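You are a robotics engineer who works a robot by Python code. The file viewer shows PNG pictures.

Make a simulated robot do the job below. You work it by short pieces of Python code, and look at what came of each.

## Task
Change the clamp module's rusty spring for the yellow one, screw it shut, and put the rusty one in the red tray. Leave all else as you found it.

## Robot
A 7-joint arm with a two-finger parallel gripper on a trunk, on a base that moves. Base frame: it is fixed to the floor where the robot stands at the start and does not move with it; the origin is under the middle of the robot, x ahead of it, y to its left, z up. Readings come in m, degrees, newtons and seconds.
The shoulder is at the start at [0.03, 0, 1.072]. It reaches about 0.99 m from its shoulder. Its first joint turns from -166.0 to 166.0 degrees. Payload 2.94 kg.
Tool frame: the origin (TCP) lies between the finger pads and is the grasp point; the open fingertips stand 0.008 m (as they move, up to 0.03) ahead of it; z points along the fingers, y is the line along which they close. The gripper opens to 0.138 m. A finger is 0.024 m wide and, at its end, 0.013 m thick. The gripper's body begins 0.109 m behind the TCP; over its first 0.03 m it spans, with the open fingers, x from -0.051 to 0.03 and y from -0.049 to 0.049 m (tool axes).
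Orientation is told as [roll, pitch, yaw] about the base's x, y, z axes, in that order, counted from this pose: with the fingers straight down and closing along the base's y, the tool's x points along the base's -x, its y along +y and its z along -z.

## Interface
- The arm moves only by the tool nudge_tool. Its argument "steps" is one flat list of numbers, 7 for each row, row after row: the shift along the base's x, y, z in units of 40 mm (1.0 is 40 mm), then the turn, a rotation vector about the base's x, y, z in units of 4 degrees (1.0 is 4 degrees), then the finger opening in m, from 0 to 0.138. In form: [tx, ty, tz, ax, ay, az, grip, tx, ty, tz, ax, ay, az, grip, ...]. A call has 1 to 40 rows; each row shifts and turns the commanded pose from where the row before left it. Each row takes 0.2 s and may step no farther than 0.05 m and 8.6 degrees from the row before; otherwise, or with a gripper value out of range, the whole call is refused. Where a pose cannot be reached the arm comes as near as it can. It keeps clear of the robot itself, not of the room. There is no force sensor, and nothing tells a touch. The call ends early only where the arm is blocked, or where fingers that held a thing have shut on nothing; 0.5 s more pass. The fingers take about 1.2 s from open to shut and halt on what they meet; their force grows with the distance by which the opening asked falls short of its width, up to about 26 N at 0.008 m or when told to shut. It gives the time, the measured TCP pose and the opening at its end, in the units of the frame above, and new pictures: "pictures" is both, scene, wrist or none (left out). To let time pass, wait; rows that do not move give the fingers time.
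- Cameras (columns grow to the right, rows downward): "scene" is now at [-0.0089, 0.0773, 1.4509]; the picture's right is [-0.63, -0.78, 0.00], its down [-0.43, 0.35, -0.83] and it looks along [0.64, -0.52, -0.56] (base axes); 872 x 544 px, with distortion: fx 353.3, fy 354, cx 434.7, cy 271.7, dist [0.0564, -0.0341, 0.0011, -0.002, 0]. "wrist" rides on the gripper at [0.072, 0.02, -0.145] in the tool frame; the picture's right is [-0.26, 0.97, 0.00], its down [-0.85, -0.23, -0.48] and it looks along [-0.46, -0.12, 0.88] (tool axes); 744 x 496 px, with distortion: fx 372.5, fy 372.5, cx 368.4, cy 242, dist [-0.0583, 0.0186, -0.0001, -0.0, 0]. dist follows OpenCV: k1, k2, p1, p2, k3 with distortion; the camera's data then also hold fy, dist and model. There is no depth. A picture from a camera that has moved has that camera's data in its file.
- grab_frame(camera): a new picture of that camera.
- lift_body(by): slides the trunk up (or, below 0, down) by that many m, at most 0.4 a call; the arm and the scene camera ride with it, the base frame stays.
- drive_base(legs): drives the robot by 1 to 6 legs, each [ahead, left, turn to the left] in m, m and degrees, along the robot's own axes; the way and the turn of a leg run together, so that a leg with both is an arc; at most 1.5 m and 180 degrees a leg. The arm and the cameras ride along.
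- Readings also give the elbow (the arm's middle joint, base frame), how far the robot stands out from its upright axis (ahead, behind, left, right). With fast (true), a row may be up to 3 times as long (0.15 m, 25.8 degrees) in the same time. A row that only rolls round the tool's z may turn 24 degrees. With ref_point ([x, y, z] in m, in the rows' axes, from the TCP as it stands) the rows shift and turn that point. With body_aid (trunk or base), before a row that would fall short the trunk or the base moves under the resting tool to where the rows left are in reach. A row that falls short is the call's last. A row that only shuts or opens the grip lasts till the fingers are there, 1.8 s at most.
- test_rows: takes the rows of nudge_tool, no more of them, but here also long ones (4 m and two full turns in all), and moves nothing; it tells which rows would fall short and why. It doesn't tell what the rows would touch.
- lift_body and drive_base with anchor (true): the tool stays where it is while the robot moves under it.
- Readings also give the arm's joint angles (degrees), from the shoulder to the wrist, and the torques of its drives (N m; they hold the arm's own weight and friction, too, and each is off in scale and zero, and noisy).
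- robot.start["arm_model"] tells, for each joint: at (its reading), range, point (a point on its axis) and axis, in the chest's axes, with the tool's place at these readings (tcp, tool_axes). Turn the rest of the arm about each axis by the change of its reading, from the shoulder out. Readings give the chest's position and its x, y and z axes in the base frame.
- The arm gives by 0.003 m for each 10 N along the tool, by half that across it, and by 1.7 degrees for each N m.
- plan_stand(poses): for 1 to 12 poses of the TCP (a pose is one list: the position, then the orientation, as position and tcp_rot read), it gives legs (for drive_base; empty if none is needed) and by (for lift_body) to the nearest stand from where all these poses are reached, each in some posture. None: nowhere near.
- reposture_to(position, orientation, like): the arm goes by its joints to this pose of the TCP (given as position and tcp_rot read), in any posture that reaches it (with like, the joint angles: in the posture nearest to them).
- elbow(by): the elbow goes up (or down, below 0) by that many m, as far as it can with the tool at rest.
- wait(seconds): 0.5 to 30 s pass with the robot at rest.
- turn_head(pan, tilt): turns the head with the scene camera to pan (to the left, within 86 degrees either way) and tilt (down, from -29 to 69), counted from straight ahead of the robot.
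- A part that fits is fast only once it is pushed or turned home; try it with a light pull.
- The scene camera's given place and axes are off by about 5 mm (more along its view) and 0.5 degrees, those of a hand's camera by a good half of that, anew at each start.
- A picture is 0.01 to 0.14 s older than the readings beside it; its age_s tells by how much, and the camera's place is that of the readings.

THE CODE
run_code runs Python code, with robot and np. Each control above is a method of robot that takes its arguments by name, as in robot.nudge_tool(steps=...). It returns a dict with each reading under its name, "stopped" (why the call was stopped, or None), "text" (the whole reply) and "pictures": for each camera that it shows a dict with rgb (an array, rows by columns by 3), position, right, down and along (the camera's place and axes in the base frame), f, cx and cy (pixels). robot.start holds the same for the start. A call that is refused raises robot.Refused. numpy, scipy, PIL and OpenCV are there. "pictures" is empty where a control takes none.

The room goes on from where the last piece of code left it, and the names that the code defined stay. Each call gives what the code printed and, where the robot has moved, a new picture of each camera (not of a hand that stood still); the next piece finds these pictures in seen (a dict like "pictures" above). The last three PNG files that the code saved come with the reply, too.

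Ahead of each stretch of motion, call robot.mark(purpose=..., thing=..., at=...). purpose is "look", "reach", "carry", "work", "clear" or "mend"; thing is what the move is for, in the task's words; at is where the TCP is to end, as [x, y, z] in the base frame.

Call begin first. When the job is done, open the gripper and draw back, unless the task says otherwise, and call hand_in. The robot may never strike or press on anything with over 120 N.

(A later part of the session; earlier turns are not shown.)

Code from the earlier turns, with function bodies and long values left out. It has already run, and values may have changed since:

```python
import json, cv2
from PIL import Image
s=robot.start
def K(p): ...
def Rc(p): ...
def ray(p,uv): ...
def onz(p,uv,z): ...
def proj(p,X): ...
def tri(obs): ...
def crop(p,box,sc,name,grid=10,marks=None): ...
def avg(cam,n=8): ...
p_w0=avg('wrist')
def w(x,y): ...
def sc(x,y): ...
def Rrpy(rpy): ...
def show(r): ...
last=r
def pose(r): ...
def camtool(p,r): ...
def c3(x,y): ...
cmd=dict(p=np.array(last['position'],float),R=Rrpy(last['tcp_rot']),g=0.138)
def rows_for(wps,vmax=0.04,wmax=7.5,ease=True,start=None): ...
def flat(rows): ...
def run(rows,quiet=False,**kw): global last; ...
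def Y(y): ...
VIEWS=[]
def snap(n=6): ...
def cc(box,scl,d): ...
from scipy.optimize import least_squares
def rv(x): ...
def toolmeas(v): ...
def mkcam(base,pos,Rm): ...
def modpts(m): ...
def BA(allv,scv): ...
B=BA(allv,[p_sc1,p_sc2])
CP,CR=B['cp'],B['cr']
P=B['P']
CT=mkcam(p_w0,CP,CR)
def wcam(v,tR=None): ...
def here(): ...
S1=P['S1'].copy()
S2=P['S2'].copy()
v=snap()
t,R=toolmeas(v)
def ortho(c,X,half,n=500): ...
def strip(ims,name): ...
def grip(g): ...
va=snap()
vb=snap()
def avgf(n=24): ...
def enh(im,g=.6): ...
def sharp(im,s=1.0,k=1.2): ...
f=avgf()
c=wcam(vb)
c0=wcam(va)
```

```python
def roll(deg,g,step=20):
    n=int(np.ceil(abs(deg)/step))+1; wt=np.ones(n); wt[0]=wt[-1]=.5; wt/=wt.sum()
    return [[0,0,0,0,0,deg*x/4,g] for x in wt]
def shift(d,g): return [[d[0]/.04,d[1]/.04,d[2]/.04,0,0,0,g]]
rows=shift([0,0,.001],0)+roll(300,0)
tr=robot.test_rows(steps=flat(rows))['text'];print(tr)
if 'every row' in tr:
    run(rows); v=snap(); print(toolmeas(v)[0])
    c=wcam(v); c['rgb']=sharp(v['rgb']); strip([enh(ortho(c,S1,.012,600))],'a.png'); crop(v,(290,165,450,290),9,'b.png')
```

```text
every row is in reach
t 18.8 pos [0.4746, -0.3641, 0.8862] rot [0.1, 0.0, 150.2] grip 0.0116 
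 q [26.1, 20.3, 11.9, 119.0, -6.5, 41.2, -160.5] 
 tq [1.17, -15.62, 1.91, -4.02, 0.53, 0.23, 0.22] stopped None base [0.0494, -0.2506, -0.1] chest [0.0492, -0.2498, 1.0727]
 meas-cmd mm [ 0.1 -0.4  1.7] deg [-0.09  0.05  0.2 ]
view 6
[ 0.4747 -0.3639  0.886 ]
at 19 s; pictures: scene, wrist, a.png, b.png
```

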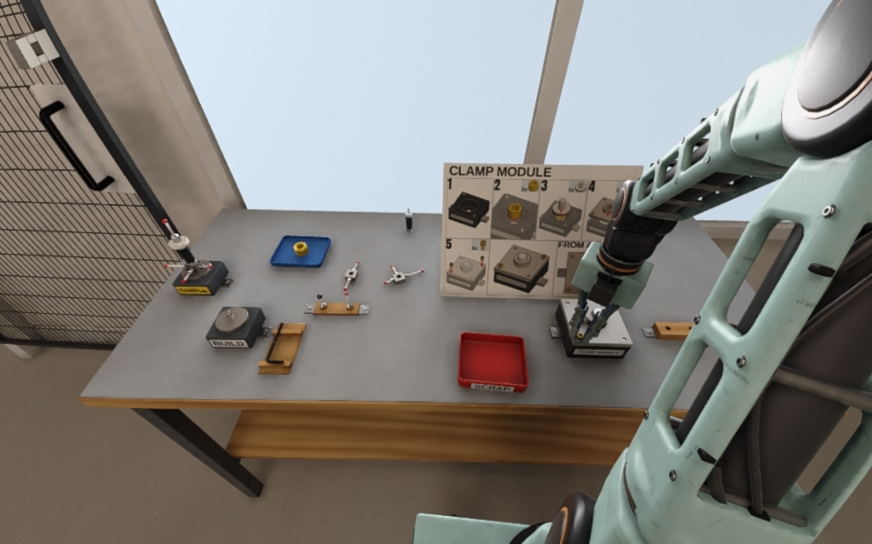

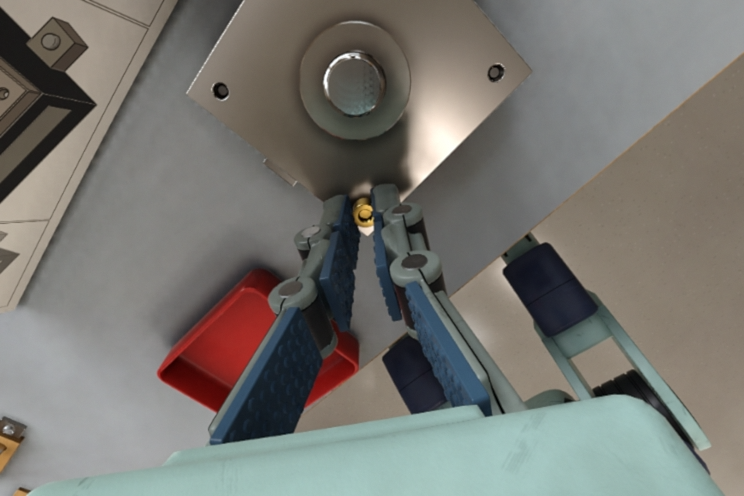

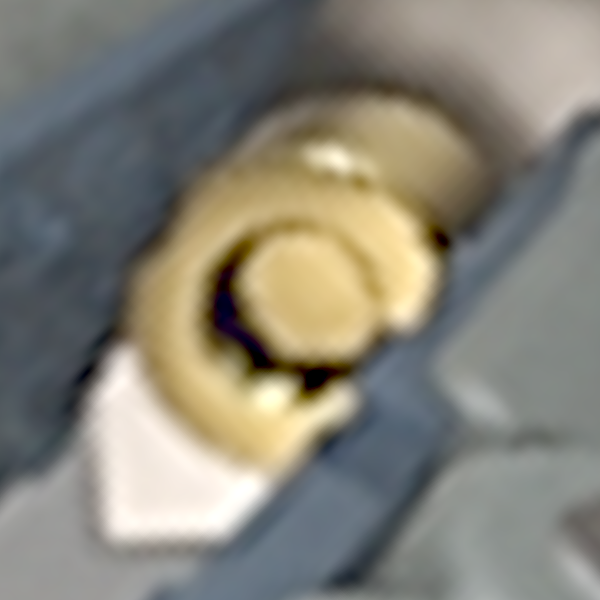

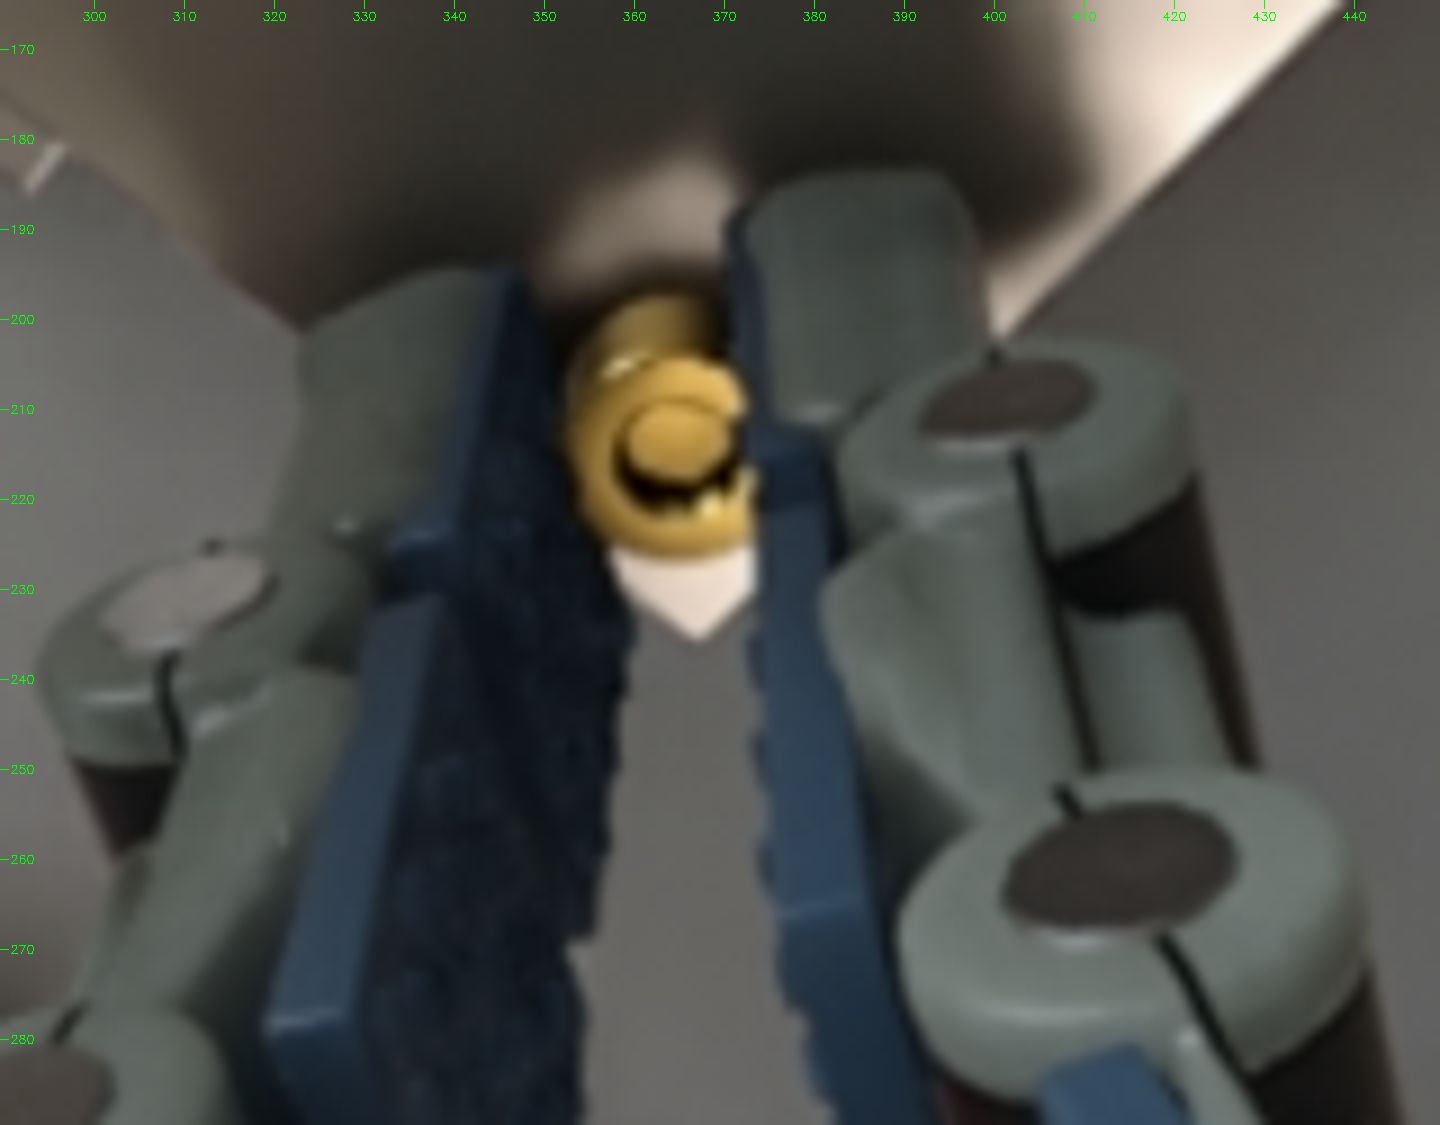

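```python
AM=s['arm_model']
def fk(q):
    R=np.eye(3);t=np.zeros(3);pts=[];ax=[]
    for i in range(7):
        p=R@np.array(AM['point'][i])+t;a=R@np.array(AM['axis'][i]);pts.append(p);ax.append(a)
        Ri=rv(a*np.radians(q[i]-AM['at'][i]));R=Ri@R;t=Ri@(t-p)+p
    return R@np.array(AM['tcp'])+t,R@np.array(AM['tool_axes']).T,np.array(pts),np.array(ax)
def dforce(r1,r0):
    """force that the hand puts on the world, change from r0 to r1"""
    t,R,pts,ax=fk(r1['joint angles']);t=t+R[:,2]*.025
    J=np.cross(ax,t-pts);d=np.array(r1['joint torques'])-r0['joint torques'];wt=1/np.array([.4,.4,.3,.3,.08,.08,.08])
    return np.linalg.lstsq(J*wt[:,None],d*wt,rcond=None)[0].round(1)
r0=last
run(shift([0,0,.004],0)); print(dforce(last,r0)); v=snap(); print(toolmeas(v)[0]); crop(v,(290,165,450,290),9,'b.png')
```

```text
t 19.2 pos [0.4747, -0.3641, 0.8863] rot [0.1, 0.0, 150.2] grip 0.0116 
 q [26.2, 20.2, 12.0, 119.0, -6.4, 41.3, -160.6] 
 tq [1.6, -19.12, 2.05, -6.3, 0.8, 0.89, 0.17] stopped None base [0.0494, -0.2506, -0.1] chest [0.0511, -0.2493, 1.0729]
 meas-cmd mm [ 0.2 -0.4 -2.2] deg [-0.09  0.05  0.2 ]
[-1.9  1.1 11.3]
view 7
[ 0.4754 -0.3636  0.8857]
at 19 s; pictures: scene, wrist, b.png
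```

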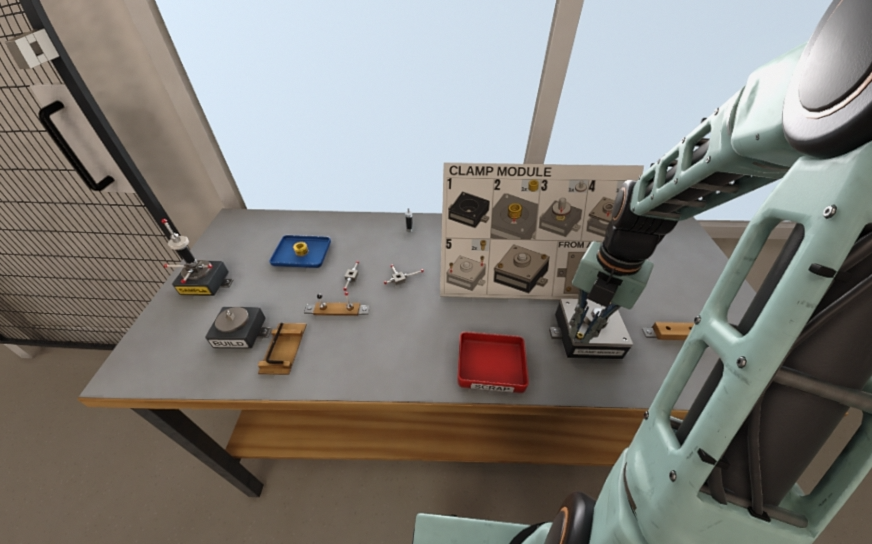

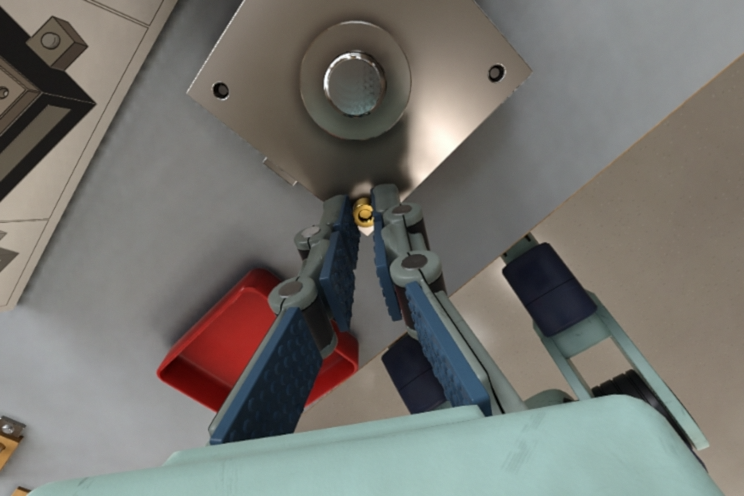

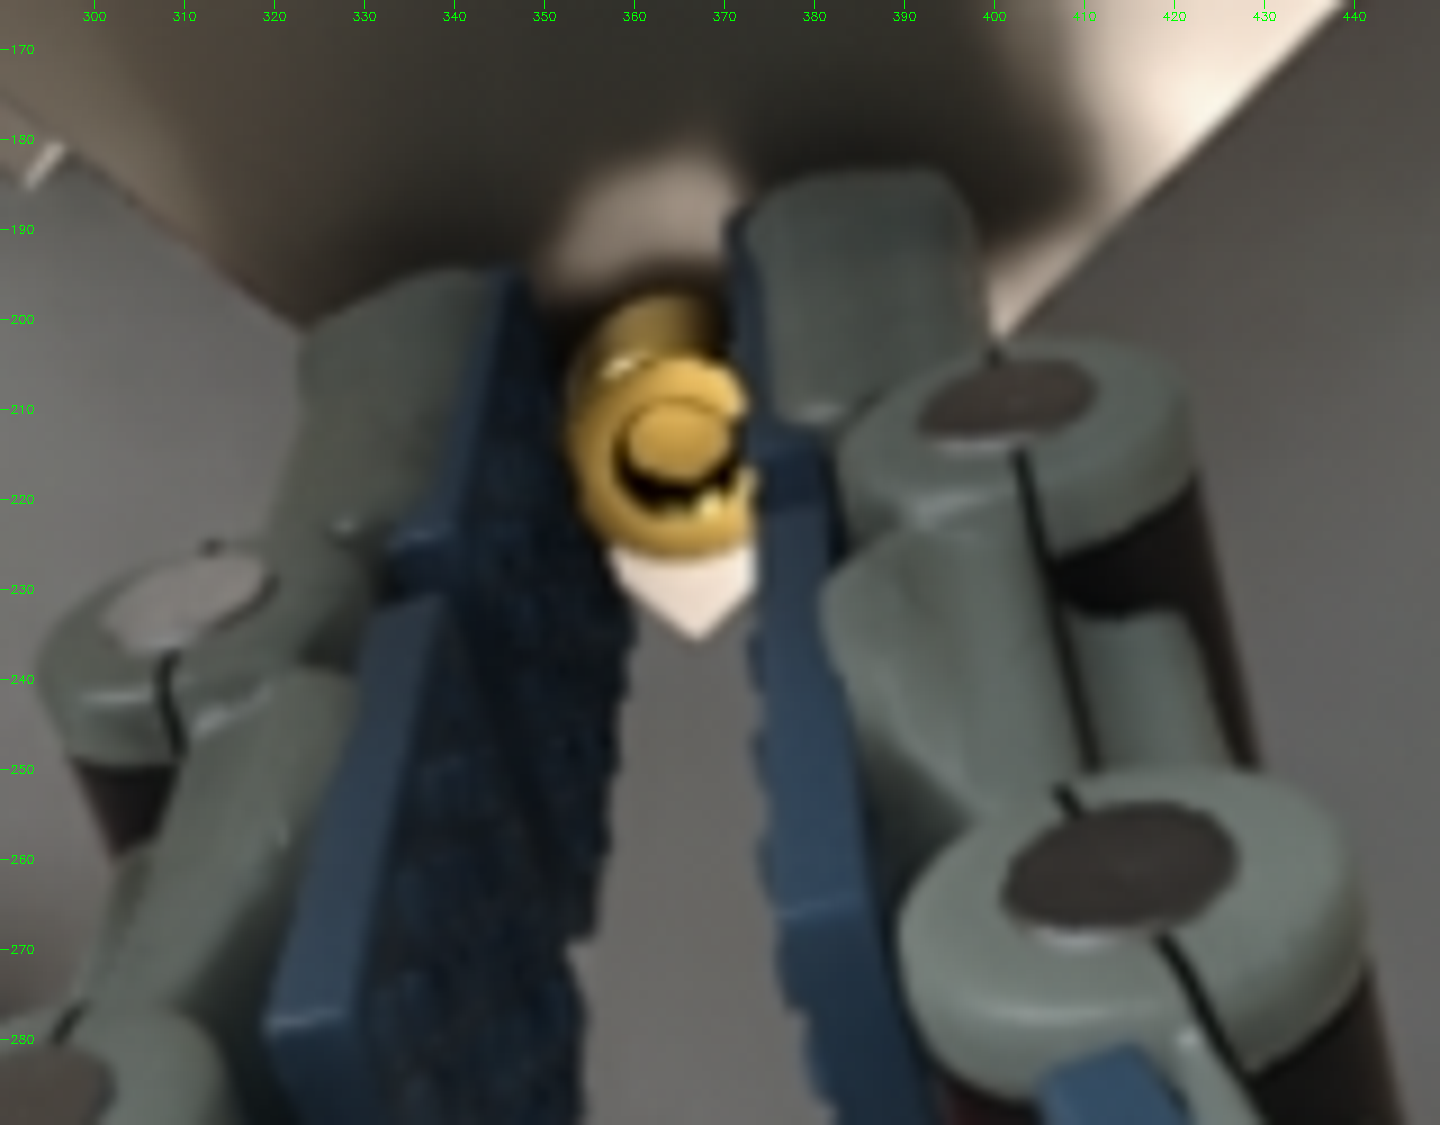

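```python
from scipy.ndimage import map_coordinates
MC=B['m'].copy(); MY=MC[3]; ZC=MC[2]; MO=np.array([MC[0],MC[1],0.])
def M(x,y,z): return MO+rv([0,0,MY])@np.array([x,y,0.])+[0,0,z]
def seg(a,b,n=30,m=.04):
    u=np.linspace(m,1-m,n)[:,None]; a=np.array(a);b=np.array(b); return a+u*(b-a),np.tile((b-a)/np.linalg.norm(b-a),(n,1))
def circ(c,r,n=36,a0=0,a1=360):
    a=np.radians(np.linspace(a0,a1,n,endpoint=False)); return np.array(c)+r*np.c_[np.cos(a),np.sin(a),0*a],np.c_[-np.sin(a),np.cos(a),0*a]
def fmask(g):
    m=np.zeros((496,744),np.uint8); zt=np.interp(g,[0,.03,.06,.1,.138],[.0292,.0295,.0286,.022,.008])
    for sg in(1,-1):
        for (z0,z1,th,hw) in[(zt+.001,zt-.03,.016,.014),(zt-.018,zt-.066,.025,.017),(zt-.05,-.1,.04,.019)]:
            pts=[[x,sg*y,z] for x in(-hw,hw) for y in(g/2-.001,g/2+th) for z in(z0,z1)]
            cv2.fillConvexPoly(m,cv2.convexHull(proj(CT,pts).astype(np.int32)),1)
    m[390:]=1; return m
def edges(c,X,T,mask,rng=3.):
    uv=proj(c,X); d=proj(c,X+T*1e-4)-uv; d/=np.linalg.norm(d,axis=1)[:,None]; nrm=np.c_[-d[:,1],d[:,0]]
    ss=np.arange(-rng-.5,rng+.51,.125); im=c['rgb'].astype(float); out=[]
    ok=[i for i in range(len(X)) if 5<uv[i,0]<738 and 5<uv[i,1]<490 and not mask[int(uv[i,1]),int(uv[i,0])]]
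    if not ok: return out
    Q=uv[ok][:,None,None,:]+ss[None,:,None,None]*nrm[ok][:,None,None,:]+np.array([-1.,0,1])[None,None,:,None]*d[ok][:,None,None,:]
    pr=np.stack([map_coordinates(im[...,k],[Q[...,1],Q[...,0]],order=3).mean(-1) for k in range(3)],-1)
    G=np.linalg.norm(pr[:,8:]-pr[:,:-8],axis=-1); s2=ss[4:-4]
    for j,i in enumerate(ok):
        k=G[j].argmax()
        if 0<k<len(s2)-1 and G[j,k]>8: out.append((i,uv[i]+s2[k]*nrm[i],nrm[i]))
    return out
def covermodel():
    L=[seg(P[a],P[b]) for a,b in(('FL','FR'),('FR','BR'),('BR','BL'),('BL','FL'))]
    return np.vstack([l[0] for l in L]),np.vstack([l[1] for l in L])
def locate(v,model=None,draw=None):
    X,T=model or covermodel(); t0,R0_=toolmeas(v); e=np.zeros(6); mask=fmask(v['r']['grip_width'])
    for rng in(4,2,1.5):
        E=edges(wcam(v,(t0+e[:3],rv(e[3:])@R0_)),X,T,mask,rng); I=[q[0] for q in E];U=np.array([q[1] for q in E]);N=np.array([q[2] for q in E])
        def f(e): return np.r_[((proj(wcam(v,(t0+e[:3],rv(e[3:])@R0_)),X[I])-U)*N).sum(1)/1.2,e[:3]/.0007,e[3:]/np.radians(.08)]
        S=least_squares(f,e,loss='soft_l1',x_scale=1e-3); e=S.x
    v['tR']=(t0+e[:3],rv(e[3:])@R0_)
    print('located',v['tR'][0],'corr mm',(e[:3]*1e3).round(2),np.degrees(e[3:]).round(2),'n',len(I),'rms px',(1.2*np.sqrt(np.mean(f(e)[:-6]**2))).round(2))
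    if draw: crop(v,(150,0,650,350),3,draw,grid=50,marks=U)
    return v['tR']
for v in VIEWS: locate(v)
```

```text
located [ 0.4837 -0.4501  0.9537] corr mm [ 0.02  0.28 -0.77] [0.   0.01 0.  ] n 84 rms px 0.3
located [ 0.4838 -0.377   0.924 ] corr mm [ 0.23 -2.13 -0.34] [-0.01 -0.   -0.01] n 78 rms px 0.22
located [ 0.4843 -0.3619  0.8961] corr mm [-0.04 -0.56  0.05] [-0.01  0.    0.  ] n 69 rms px 0.45
located [ 0.4749 -0.3651  0.8829] corr mm [-0.2   0.05 -0.2 ] [ 0.    0.01 -0.  ] n 57 rms px 0.55
located [ 0.4747 -0.3637  0.8834] corr mm [-1.16 -0.63 -0.04] [-0.    0.01 -0.03] n 52 rms px 0.59
located [ 0.4746 -0.3642  0.8835] corr mm [-0.93 -0.9  -1.15] [ 0.01  0.02 -0.04] n 70 rms px 0.27
located [ 0.4746 -0.3637  0.8855] corr mm [-0.14  0.26 -0.51] [ 0.    0.   -0.01] n 56 rms px 0.35
located [ 0.4746 -0.3637  0.8853] corr mm [-0.84 -0.07 -0.34] [0. 0. 0.] n 58 rms px 0.39
at 19 s; pictures: none, as the robot has not moved
```

```python
rows=shift([0,0,-.0032],0)+grip(.019)+roll(-360,.019,23)+grip(0)
tr=robot.test_rows(steps=flat(rows))['text'];print(tr)
assert 'every row' in tr
run(rows); v=snap(3); z0=locate(v)[0][2]; turned=330
crop(v,(290,165,450,290),6,'a.png')
for k in range(3):
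    run(shift([0,0,.0032 if k==0 else .0007],0)+roll(120,0)); turned+=120
    v=snap(3); z=locate(v)[0][2]; print('turned',turned,'rise',z-z0,'expected',.0007*(k+1))
    if z-z0>.0007*(k+1)+.0015 or last['stopped']: break
crop(v,(290,165,450,290),6,'b.png')
```

```text
every row is in reach
t 24.1 pos [0.4742, -0.3639, 0.8865] rot [-0.1, -0.1, 150.0] grip 0.0116 
 q [-37.4, 38.5, -67.2, 118.9, 45.2, 54.0, 154.7] 
 tq [1.37, -13.88, -4.83, -3.89, 0.41, 0.35, 0.25] stopped None base [0.0494, -0.2506, -0.1] chest [0.0501, -0.2506, 1.0731]
 meas-cmd mm [-0.3 -0.2  1.2] deg [ 0.14  0.04 -0.  ]
view 8
located [ 0.4737 -0.3635  0.8866] corr mm [-0.39  0.11  0.41] [-0.   -0.01  0.01] n 54 rms px 0.48
t 26.1 pos [0.4745, -0.3644, 0.8874] rot [-0.1, -0.4, -90.1] grip 0.0116 
 q [-18.9, 24.7, -40.7, 118.9, 22.4, 44.1, 54.3] 
 tq [0.1, -16.52, -1.35, -4.74, 0.83, 1.07, 0.29] stopped None base [0.0494, -0.2506, -0.1] chest [0.0495, -0.2507, 1.0731]
 meas-cmd mm [-0.  -0.7 -1.1] deg [-0.4  0.1 -0.1]
view 9
located [ 0.4742 -0.3644  0.8875] corr mm [-0.49 -0.35 -0.19] [-0.   -0.01 -0.06] n 61 rms px 0.59
turned 450 rise 0.0008372375311463953 expected 0.0007
t 28.2 pos [0.4757, -0.3634, 0.8884] rot [-0.4, -0.1, 30.1] grip 0.0116 
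 q [2.5, 20.1, -15.1, 119.1, 7.6, 41.2, -52.8] 
 tq [2.42, -17.15, -1.16, -4.63, -0.04, 0.77, 0.16] stopped None base [0.0494, -0.2505, -0.1] chest [0.0502, -0.2503, 1.0737]
 meas-cmd mm [ 1.2  0.3 -0.8] deg [-0.3  -0.29  0.1 ]
view 10
located [ 0.4753 -0.3637  0.8872] corr mm [-0.34  0.31 -0.59] [0.02 0.02 0.  ] n 58 rms px 0.46
turned 570 rise 0.000547956909520031 expected 0.0014
t 30.1 pos [0.4737, -0.363, 0.8892] rot [0.4, -0.4, 150.4] grip 0.0116 
 q [25.0, 20.1, 10.8, 118.6, -5.9, 42.1, -161.1] 
 tq [2.49, -19.03, 0.73, -8.22, 0.19, -0.52, 0.22] stopped None base [0.0494, -0.2506, -0.1] chest [0.0502, -0.2503, 1.0737]
 meas-cmd mm [-0.8  0.7 -0.7] deg [-0.15  0.55  0.4 ]
view 11
located [ 0.474  -0.3632  0.8883] corr mm [-0.56 -0.49  0.16] [-0.01  0.   -0.01] n 55 rms px 0.39
turned 690 rise 0.001714658824130466 expected 0.0021
at 30 s; pictures: scene, wrist, a.png, b.png
```

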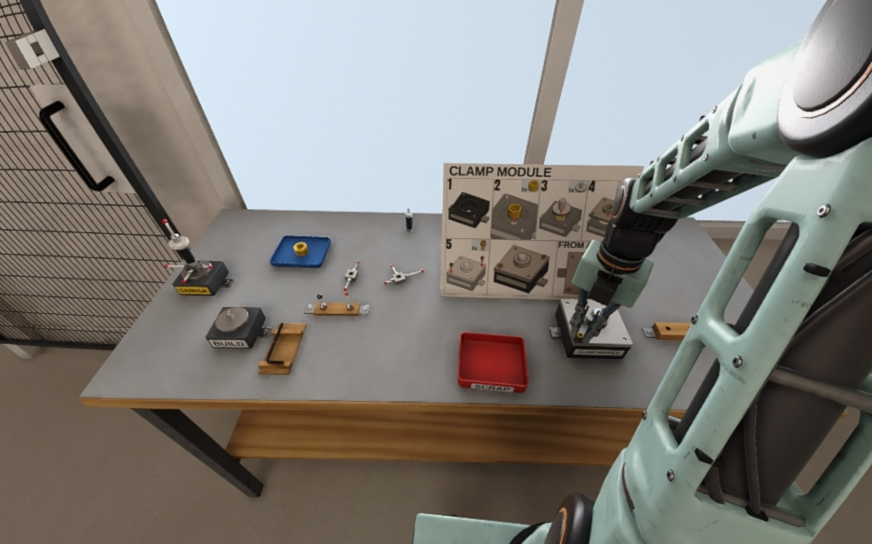

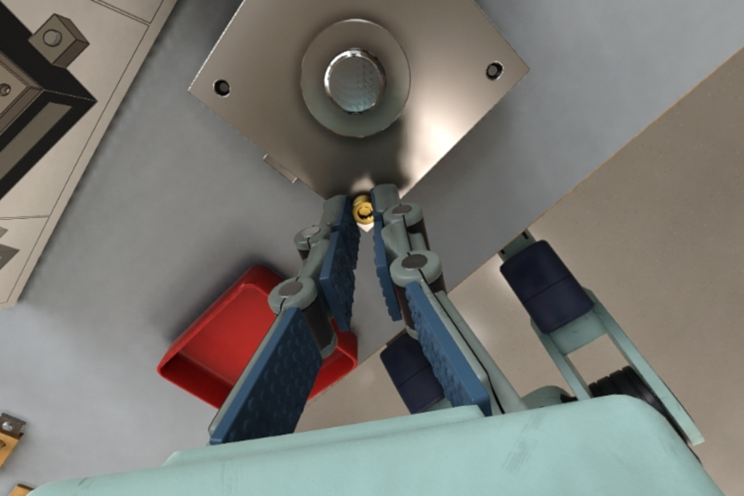

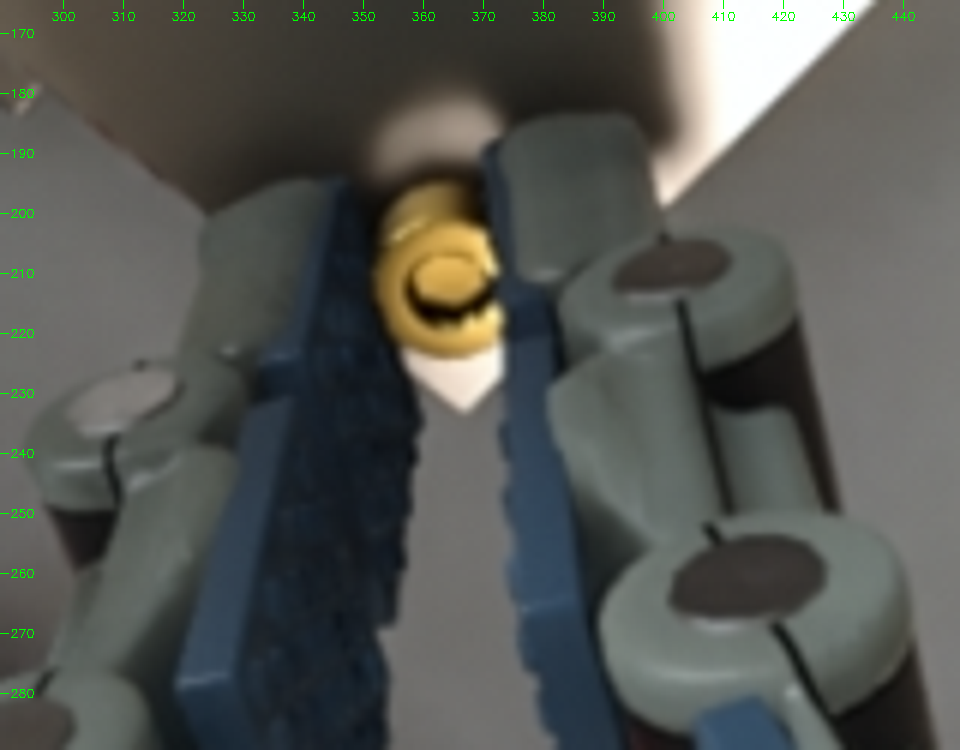

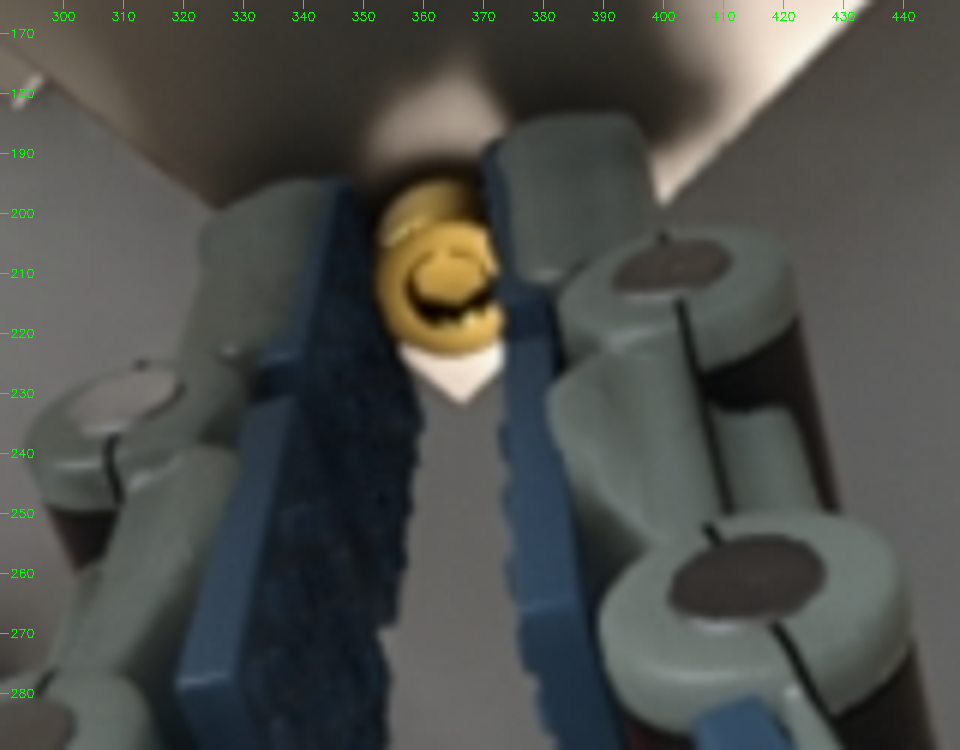

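```python
def check(rows):
    for i in range(0,len(rows),40):
        if i==0:
            tr=robot.test_rows(steps=flat(rows[:40]))['text']
            assert 'every row' in tr,tr
def centre_close(target,g):
    v=snap(3); t,R=locate(v); d=np.array(target)-t
    tip=t+R[:,2]*.026; d[:2]=np.array(target[:2])-tip[:2]
    print('centre by mm',(d*1e3).round(1)); assert np.abs(d).max()<.004
    rows=(shift(d,g) if np.abs(d).max()>.0004 else [])+grip(0)
    run(rows); cmd['p']=np.array(target,float)
rows=shift([0.0003,0,-.0048],.019)+grip(.019)+roll(-360,.019,23)
check(rows); run(rows)
centre_close([S1[0],S1[1],.8862],.019)
v=snap(3); z0=locate(v)[0][2]
crop(v,(290,165,450,290),6,'a.png')
for k in range(3):
    run(shift([0,0,.0032 if k==0 else .0006],0)+roll(120,0)); turned+=120
    v=snap(3); z=locate(v)[0][2]; print('turned',turned,'rise',z-z0,'expected',.0006*(k+1))
    if z-z0>.0006*(k+1)+.0015 or last['stopped']: break
crop(v,(290,165,450,290),6,'b.png')
```

```text
t 34.3 pos [0.4761, -0.3634, 0.8866] rot [-0.2, 0.0, 149.6] grip 0.0187 
 q [-38.2, 40.4, -69.0, 118.6, 47.5, 55.5, 153.3] 
 tq [2.43, -13.3, -5.76, -4.18, 0.11, 0.16, 0.22] stopped None base [0.0494, -0.2506, -0.1] chest [0.0487, -0.2491, 1.0729]
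 meas-cmd mm [1.3 0.3 1.5] deg [ 0.17 -0.1  -0.4 ]
view 12
located [ 0.4753 -0.3634  0.8863] corr mm [-0.89 -0.17  0.34] [-0.01  0.    0.  ] n 58 rms px 0.47
centre by mm [-0.9 -0.4 -0.1]
t 34.9 pos [0.4746, -0.3632, 0.8876] rot [-0.2, -0.1, 150.2] grip 0.0116 
 q [-38.2, 40.1, -69.0, 118.9, 47.3, 55.3, 152.7] 
 tq [2.15, -13.24, -6.15, -3.11, -0.05, 0.28, 0.22] stopped None base [0.0494, -0.2506, -0.1] chest [0.0489, -0.2491, 1.0729]
 meas-cmd mm [0.7 1.  2.6] deg [ 0.22 -0.01  0.2 ]
view 13
located [ 0.4744 -0.3639  0.8864] corr mm [-1.27 -1.09 -0.12] [-0.01  0.    0.  ] n 56 rms px 0.46
t 36.9 pos [0.4746, -0.3644, 0.8871] rot [0.2, -0.1, -89.7] grip 0.0116 
 q [-19.4, 24.7, -41.5, 119.2, 23.5, 44.0, 52.8] 
 tq [2.97, -15.48, -3.34, -4.15, -0.28, 0.9, 0.25] stopped None base [0.0494, -0.2506, -0.1] chest [0.0511, -0.2503, 1.0723]
 meas-cmd mm [ 0.1 -0.7 -2.3] deg [-0.1 -0.2  0.3]
view 14
located [ 0.4742 -0.364   0.8871] corr mm [-0.08 -0.63  0.07] [-0.   -0.01 -0.05] n 58 rms px 0.58
turned 810 rise 0.0006804751545764764 expected 0.0006
t 38.8 pos [0.4746, -0.3632, 0.8877] rot [-0.3, 0.4, 30.1] grip 0.0116 
 q [2.1, 20.3, -15.5, 118.9, 7.4, 41.7, -52.5] 
 tq [2.23, -17.38, -0.67, -5.1, 0.41, 0.74, 0.23] stopped None base [0.0494, -0.2506, -0.1] chest [0.051, -0.2503, 1.0728]
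 meas-cmd mm [ 0.1  0.5 -2.3] deg [-0.46  0.2   0.1 ]
view 15
located [ 0.4745 -0.3638  0.8877] corr mm [-0.07 -0.29  0.1 ] [ 0.    0.01 -0.01] n 57 rms px 0.47
turned 930 rise 0.001300541128804955 expected 0.0012
t 40.7 pos [0.4743, -0.3633, 0.8882] rot [-0.1, 0.2, 150.3] grip 0.0116 
 q [23.2, 19.5, 8.5, 119.2, -4.3, 41.3, -162.5] 
 tq [2.01, -17.36, 1.09, -4.42, 0.35, 0.94, 0.2] stopped None base [0.0494, -0.2506, -0.1] chest [0.0511, -0.2505, 1.0723]
 meas-cmd mm [-0.2  0.4 -2.4] deg [-0.01 -0.22  0.3 ]
view 16
located [ 0.4743 -0.3636  0.8881] corr mm [-0.5   0.02 -0.36] [ 0.    0.   -0.01] n 51 rms px 0.38
turned 1050 rise 0.001743495532164352 expected 0.0018
at 41 s; pictures: scene, wrist, a.png, b.png
```

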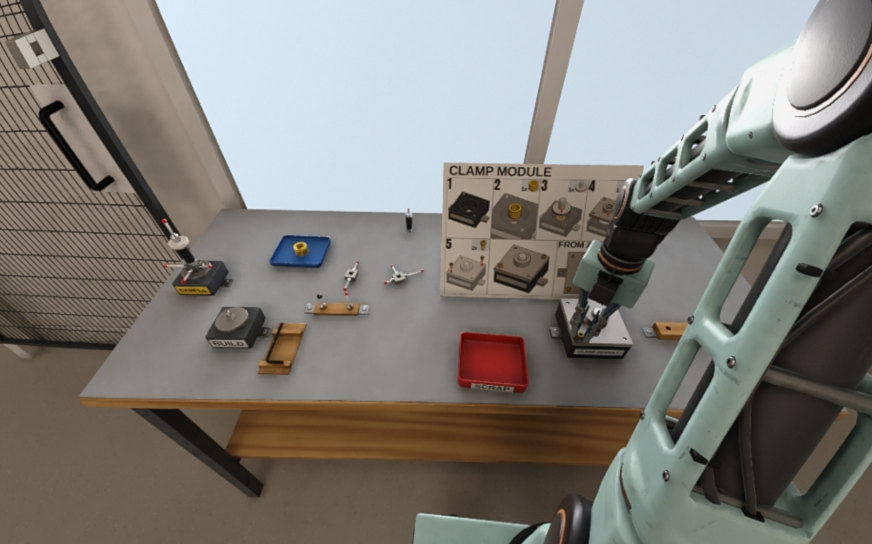

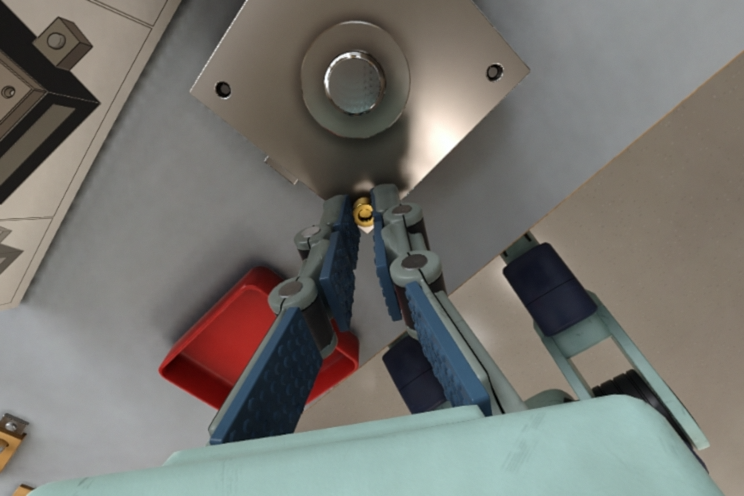

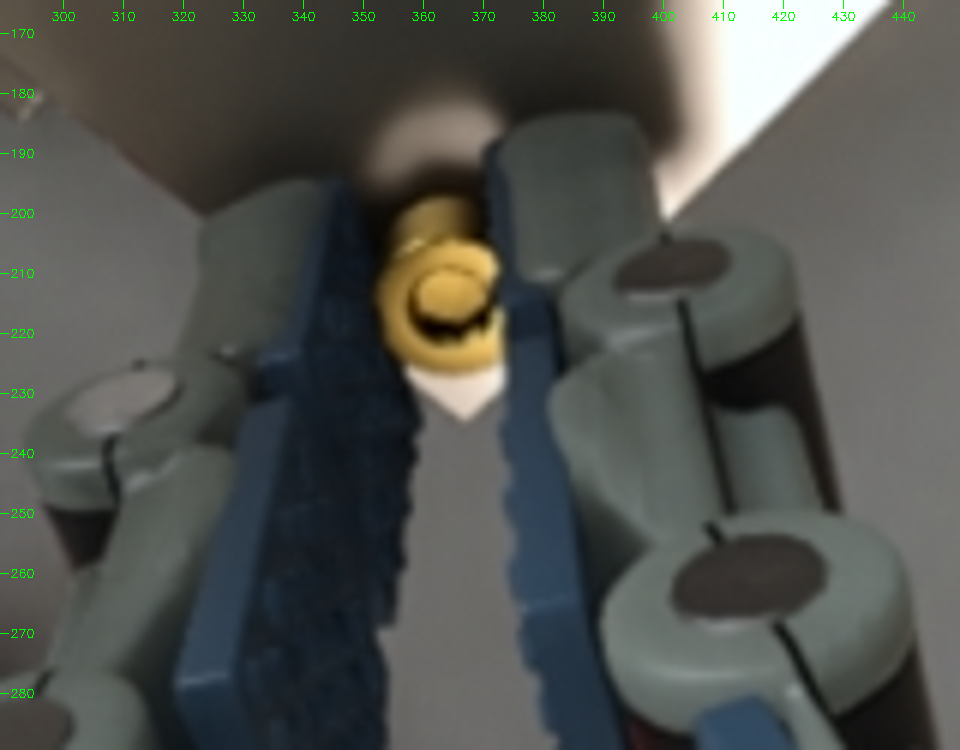

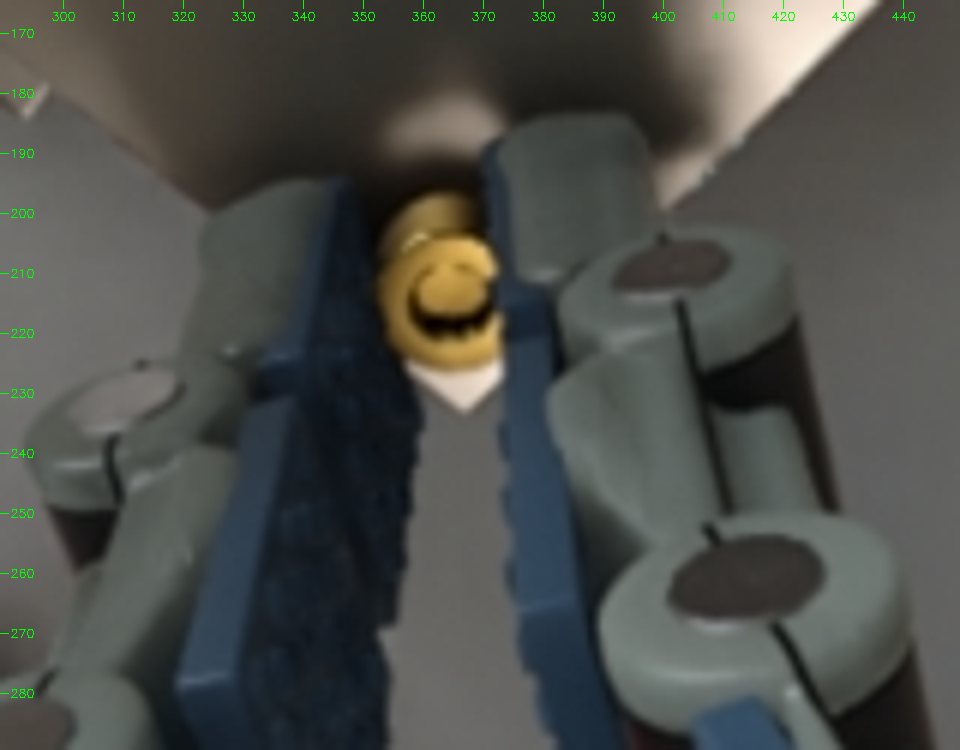

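```python
r0=last; zb=z
run(shift([0,0,.0025],0)); print(dforce(last,r0)); v=snap(3); print(locate(v)[0][2]-zb)
```

```text
t 41.0 pos [0.4743, -0.364, 0.8878] rot [-0.1, 0.1, 150.3] grip 0.0116 
 q [23.3, 19.5, 8.5, 119.2, -4.2, 41.3, -162.7] 
 tq [2.52, -19.59, 0.13, -5.78, 0.11, 1.1, 0.22] stopped None base [0.0494, -0.2506, -0.1] chest [0.0514, -0.2504, 1.0722]
 meas-cmd mm [-0.2 -0.3 -5.3] deg [ 0.04 -0.14  0.3 ]
[-0.8 -1.3  5.8]
view 17
located [ 0.4744 -0.3636  0.8882] corr mm [-0.4   0.32 -0.12] [ 0. -0.  0.] n 56 rms px 0.43
4.239782592452279e-05
at 41 s; pictures: scene, wrist
```

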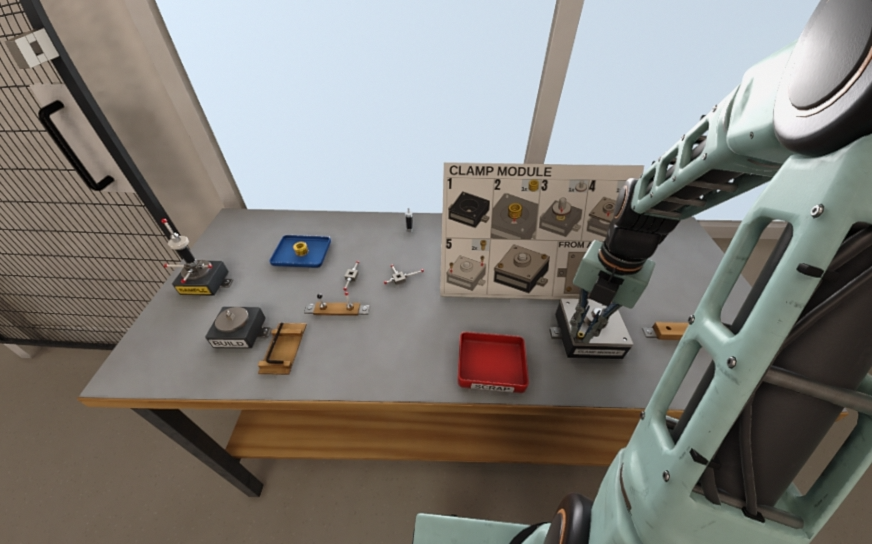

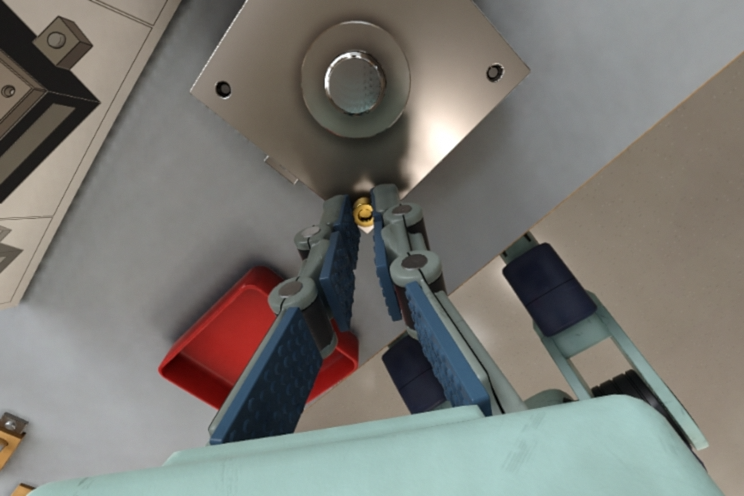

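```python
PITCH=.0016
def unstroke(S,zgrip0,turned,back=-360,parts=(120,120,120)):
    zt=zgrip0+PITCH*turned/360
    rows=shift([0,0,zt-cmd['p'][2]],0)+grip(.019)+roll(back,.019,23)
    check(rows); run(rows,quiet=True)
    centre_close([S[0],S[1],zt],.019)
    v=snap(3); z0=locate(v)[0][2]; tt=0
    for k,a in enumerate(parts):
        run(shift([0,0,(.0035 if k==0 else 0)+PITCH*a/360],0)+roll(a,0)); tt+=a
        v=snap(3); z=locate(v)[0][2]; print('turned',turned+tt,'rise',round(z-z0,4),'expected',round(PITCH*tt/360,4))
        if z-z0>PITCH*tt/360+.0013 or last['stopped']: return turned+tt,True
    return turned+tt,False
turned,free=unstroke(S1,.8833,turned); print(turned,free)
crop(VIEWS[-1],(290,165,450,290),6,'b.png')
```

```text
view 18
located [ 0.4736 -0.3638  0.8876] corr mm [-1.28  0.35 -0.94] [0.01 0.01 0.02] n 58 rms px 0.45
centre by mm [ 0.8 -0.   0.3]
t 46.2 pos [0.4741, -0.3636, 0.8881] rot [0.0, 0.0, 150.0] grip 0.0117 
 q [-38.4, 40.3, -69.4, 118.8, 47.4, 55.6, 153.0] 
 tq [1.84, -14.32, -5.11, -3.98, 0.56, 0.4, 0.2] stopped None base [0.0494, -0.2506, -0.1] chest [0.0489, -0.2499, 1.0723]
 meas-cmd mm [-1.2  0.1 -0.2] deg [-0.  0.  0.]
view 19
located [ 0.4744 -0.3639  0.8877] corr mm [-0.43 -0.24  0.1 ] [-0.   -0.    0.01] n 56 rms px 0.45
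t 48.2 pos [0.4745, -0.3646, 0.8898] rot [-0.3, -0.1, -89.5] grip 0.0117 
 q [-19.7, 25.1, -41.8, 118.5, 23.3, 45.0, 53.0] 
 tq [2.54, -17.98, -3.67, -7.99, 0.37, -0.75, 0.23] stopped None base [0.0494, -0.2506, -0.1] chest [0.0492, -0.2499, 1.0722]
 meas-cmd mm [-0.  -0.9 -2.2] deg [-0.1  0.3  0.5]
view 20
located [ 0.4742 -0.3637  0.8895] corr mm [-0.03  0.78 -0.19] [ 0.01 -0.01 -0.04] n 59 rms px 0.6
turned 1170 rise 0.0018 expected 0.0005
t 50.1 pos [0.4749, -0.3641, 0.8901] rot [0.2, 0.2, 30.3] grip 0.0117 
 q [2.4, 20.3, -15.6, 118.5, 7.9, 42.4, -53.5] 
 tq [2.07, -17.61, -1.39, -7.31, -0.04, -0.05, 0.23] stopped None base [0.0494, -0.2506, -0.1] chest [0.0493, -0.2498, 1.0724]
 meas-cmd mm [ 0.4 -0.4 -2.4] deg [0.07 0.27 0.3 ]
view 21
located [ 0.4746 -0.3641  0.8894] corr mm [-0.5  -0.02 -0.43] [ 0.01  0.02 -0.01] n 55 rms px 0.56
turned 1290 rise 0.0017 expected 0.0011
t 52.0 pos [0.4743, -0.3636, 0.891] rot [0.0, 0.1, 150.1] grip 0.0117 
 q [22.3, 19.5, 7.3, 118.8, -3.7, 41.8, -162.9] 
 tq [2.71, -19.19, 0.29, -7.85, -0.07, -0.18, 0.22] stopped None base [0.0494, -0.2506, -0.1] chest [0.0493, -0.2499, 1.0721]
 meas-cmd mm [-0.2  0.1 -2.1] deg [-0.05 -0.09  0.1 ]
view 22
located [ 0.4745 -0.3636  0.89  ] corr mm [-0.61 -0.1  -0.64] [ 0.    0.01 -0.  ] n 52 rms px 0.4
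turned 1410 rise 0.0022 expected 0.0016
1410 False
at 52 s; pictures: scene, wrist, b.png
```

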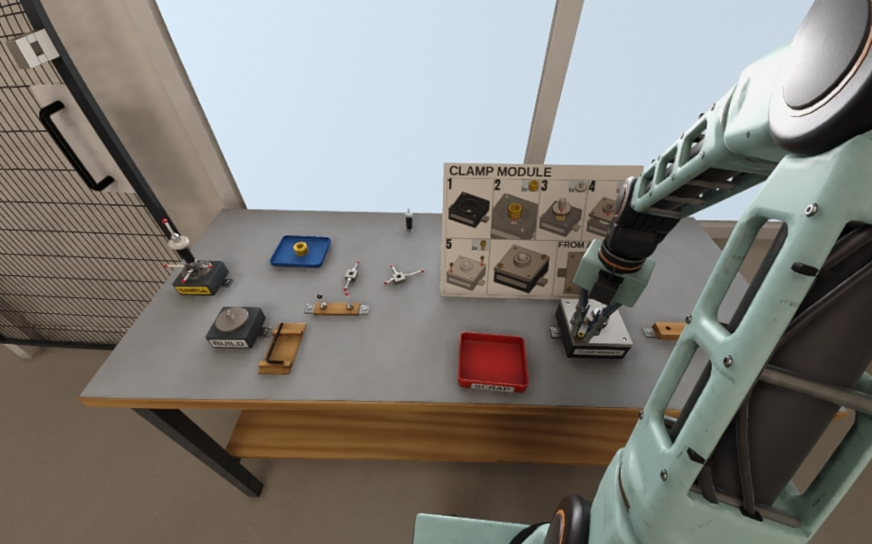

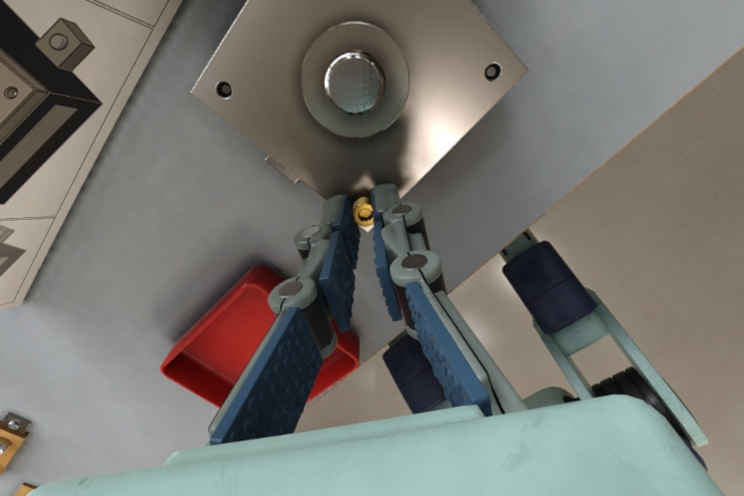

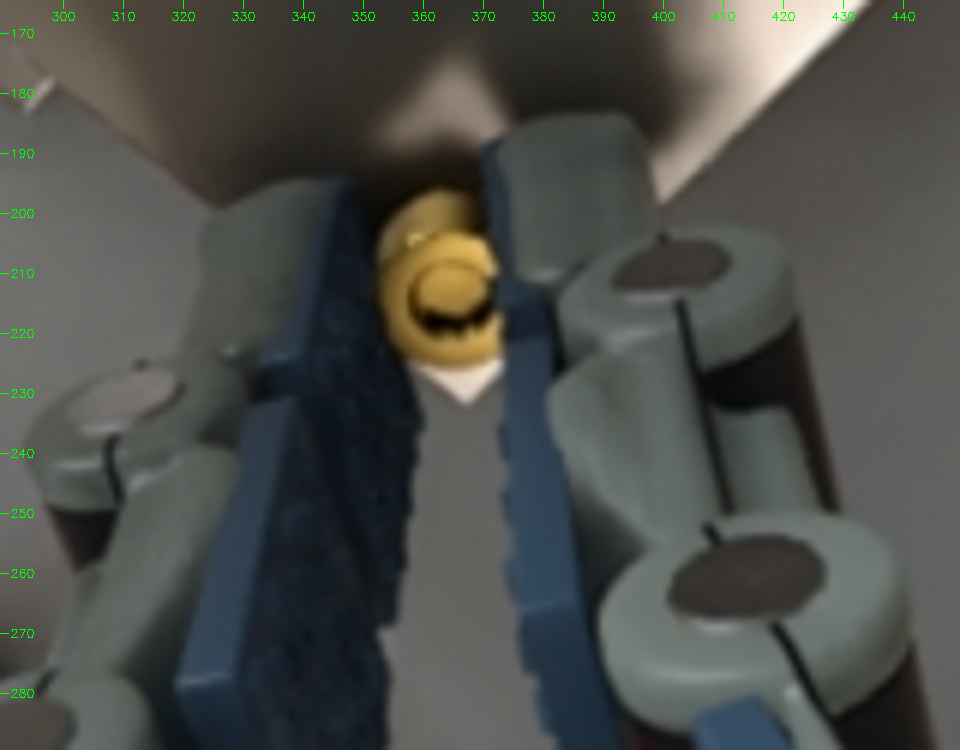

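```python
PITCH=.0015
turned,free=unstroke(S1,.8833,turned); print(turned,free)
crop(VIEWS[-1],(290,165,450,290),6,'b.png')
ps=avg('scene',4); crop(ps,(545,290,635,365),12,'a.png')
```

```text
view 23
located [ 0.475  -0.3634  0.8893] corr mm [-0.43  0.23 -0.34] [0.   0.   0.01] n 56 rms px 0.44
centre by mm [-0.4 -0.4 -0.1]
t 57.0 pos [0.4744, -0.3634, 0.8907] rot [0.0, -0.2, 150.2] grip 0.0118 
 q [-39.2, 41.3, -70.7, 118.5, 48.1, 56.9, 152.2] 
 tq [1.54, -14.11, -5.7, -4.01, 0.36, 0.23, 0.21] stopped None base [0.0494, -0.2506, -0.1] chest [0.0501, -0.2501, 1.0713]
 meas-cmd mm [-0.1  0.3  1.5] deg [0.1  0.17 0.2 ]
view 24
located [ 0.4745 -0.3637  0.8892] corr mm [-0.35 -0.61 -0.98] [-0.  0.  0.] n 56 rms px 0.47
t 59.0 pos [0.4753, -0.3624, 0.8936] rot [0.1, -0.2, -89.8] grip 0.0118 
 q [-21.3, 24.8, -43.7, 118.7, 23.9, 45.3, 52.6] 
 tq [2.63, -14.6, -2.73, -4.47, 0.02, 0.11, 0.26] stopped None base [0.0494, -0.2506, -0.1] chest [0.0502, -0.25, 1.0713]
 meas-cmd mm [0.8 1.3 0.4] deg [-0.2 -0.1  0.2]
view 25
located [ 0.4739 -0.363   0.8932] corr mm [-1.31 -0.15 -0.16] [-0.   -0.01 -0.11] n 61 rms px 0.64
turned 1530 rise 0.0041 expected 0.0005
1530 True
at 59 s; pictures: scene, wrist, b.png, a.png
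```

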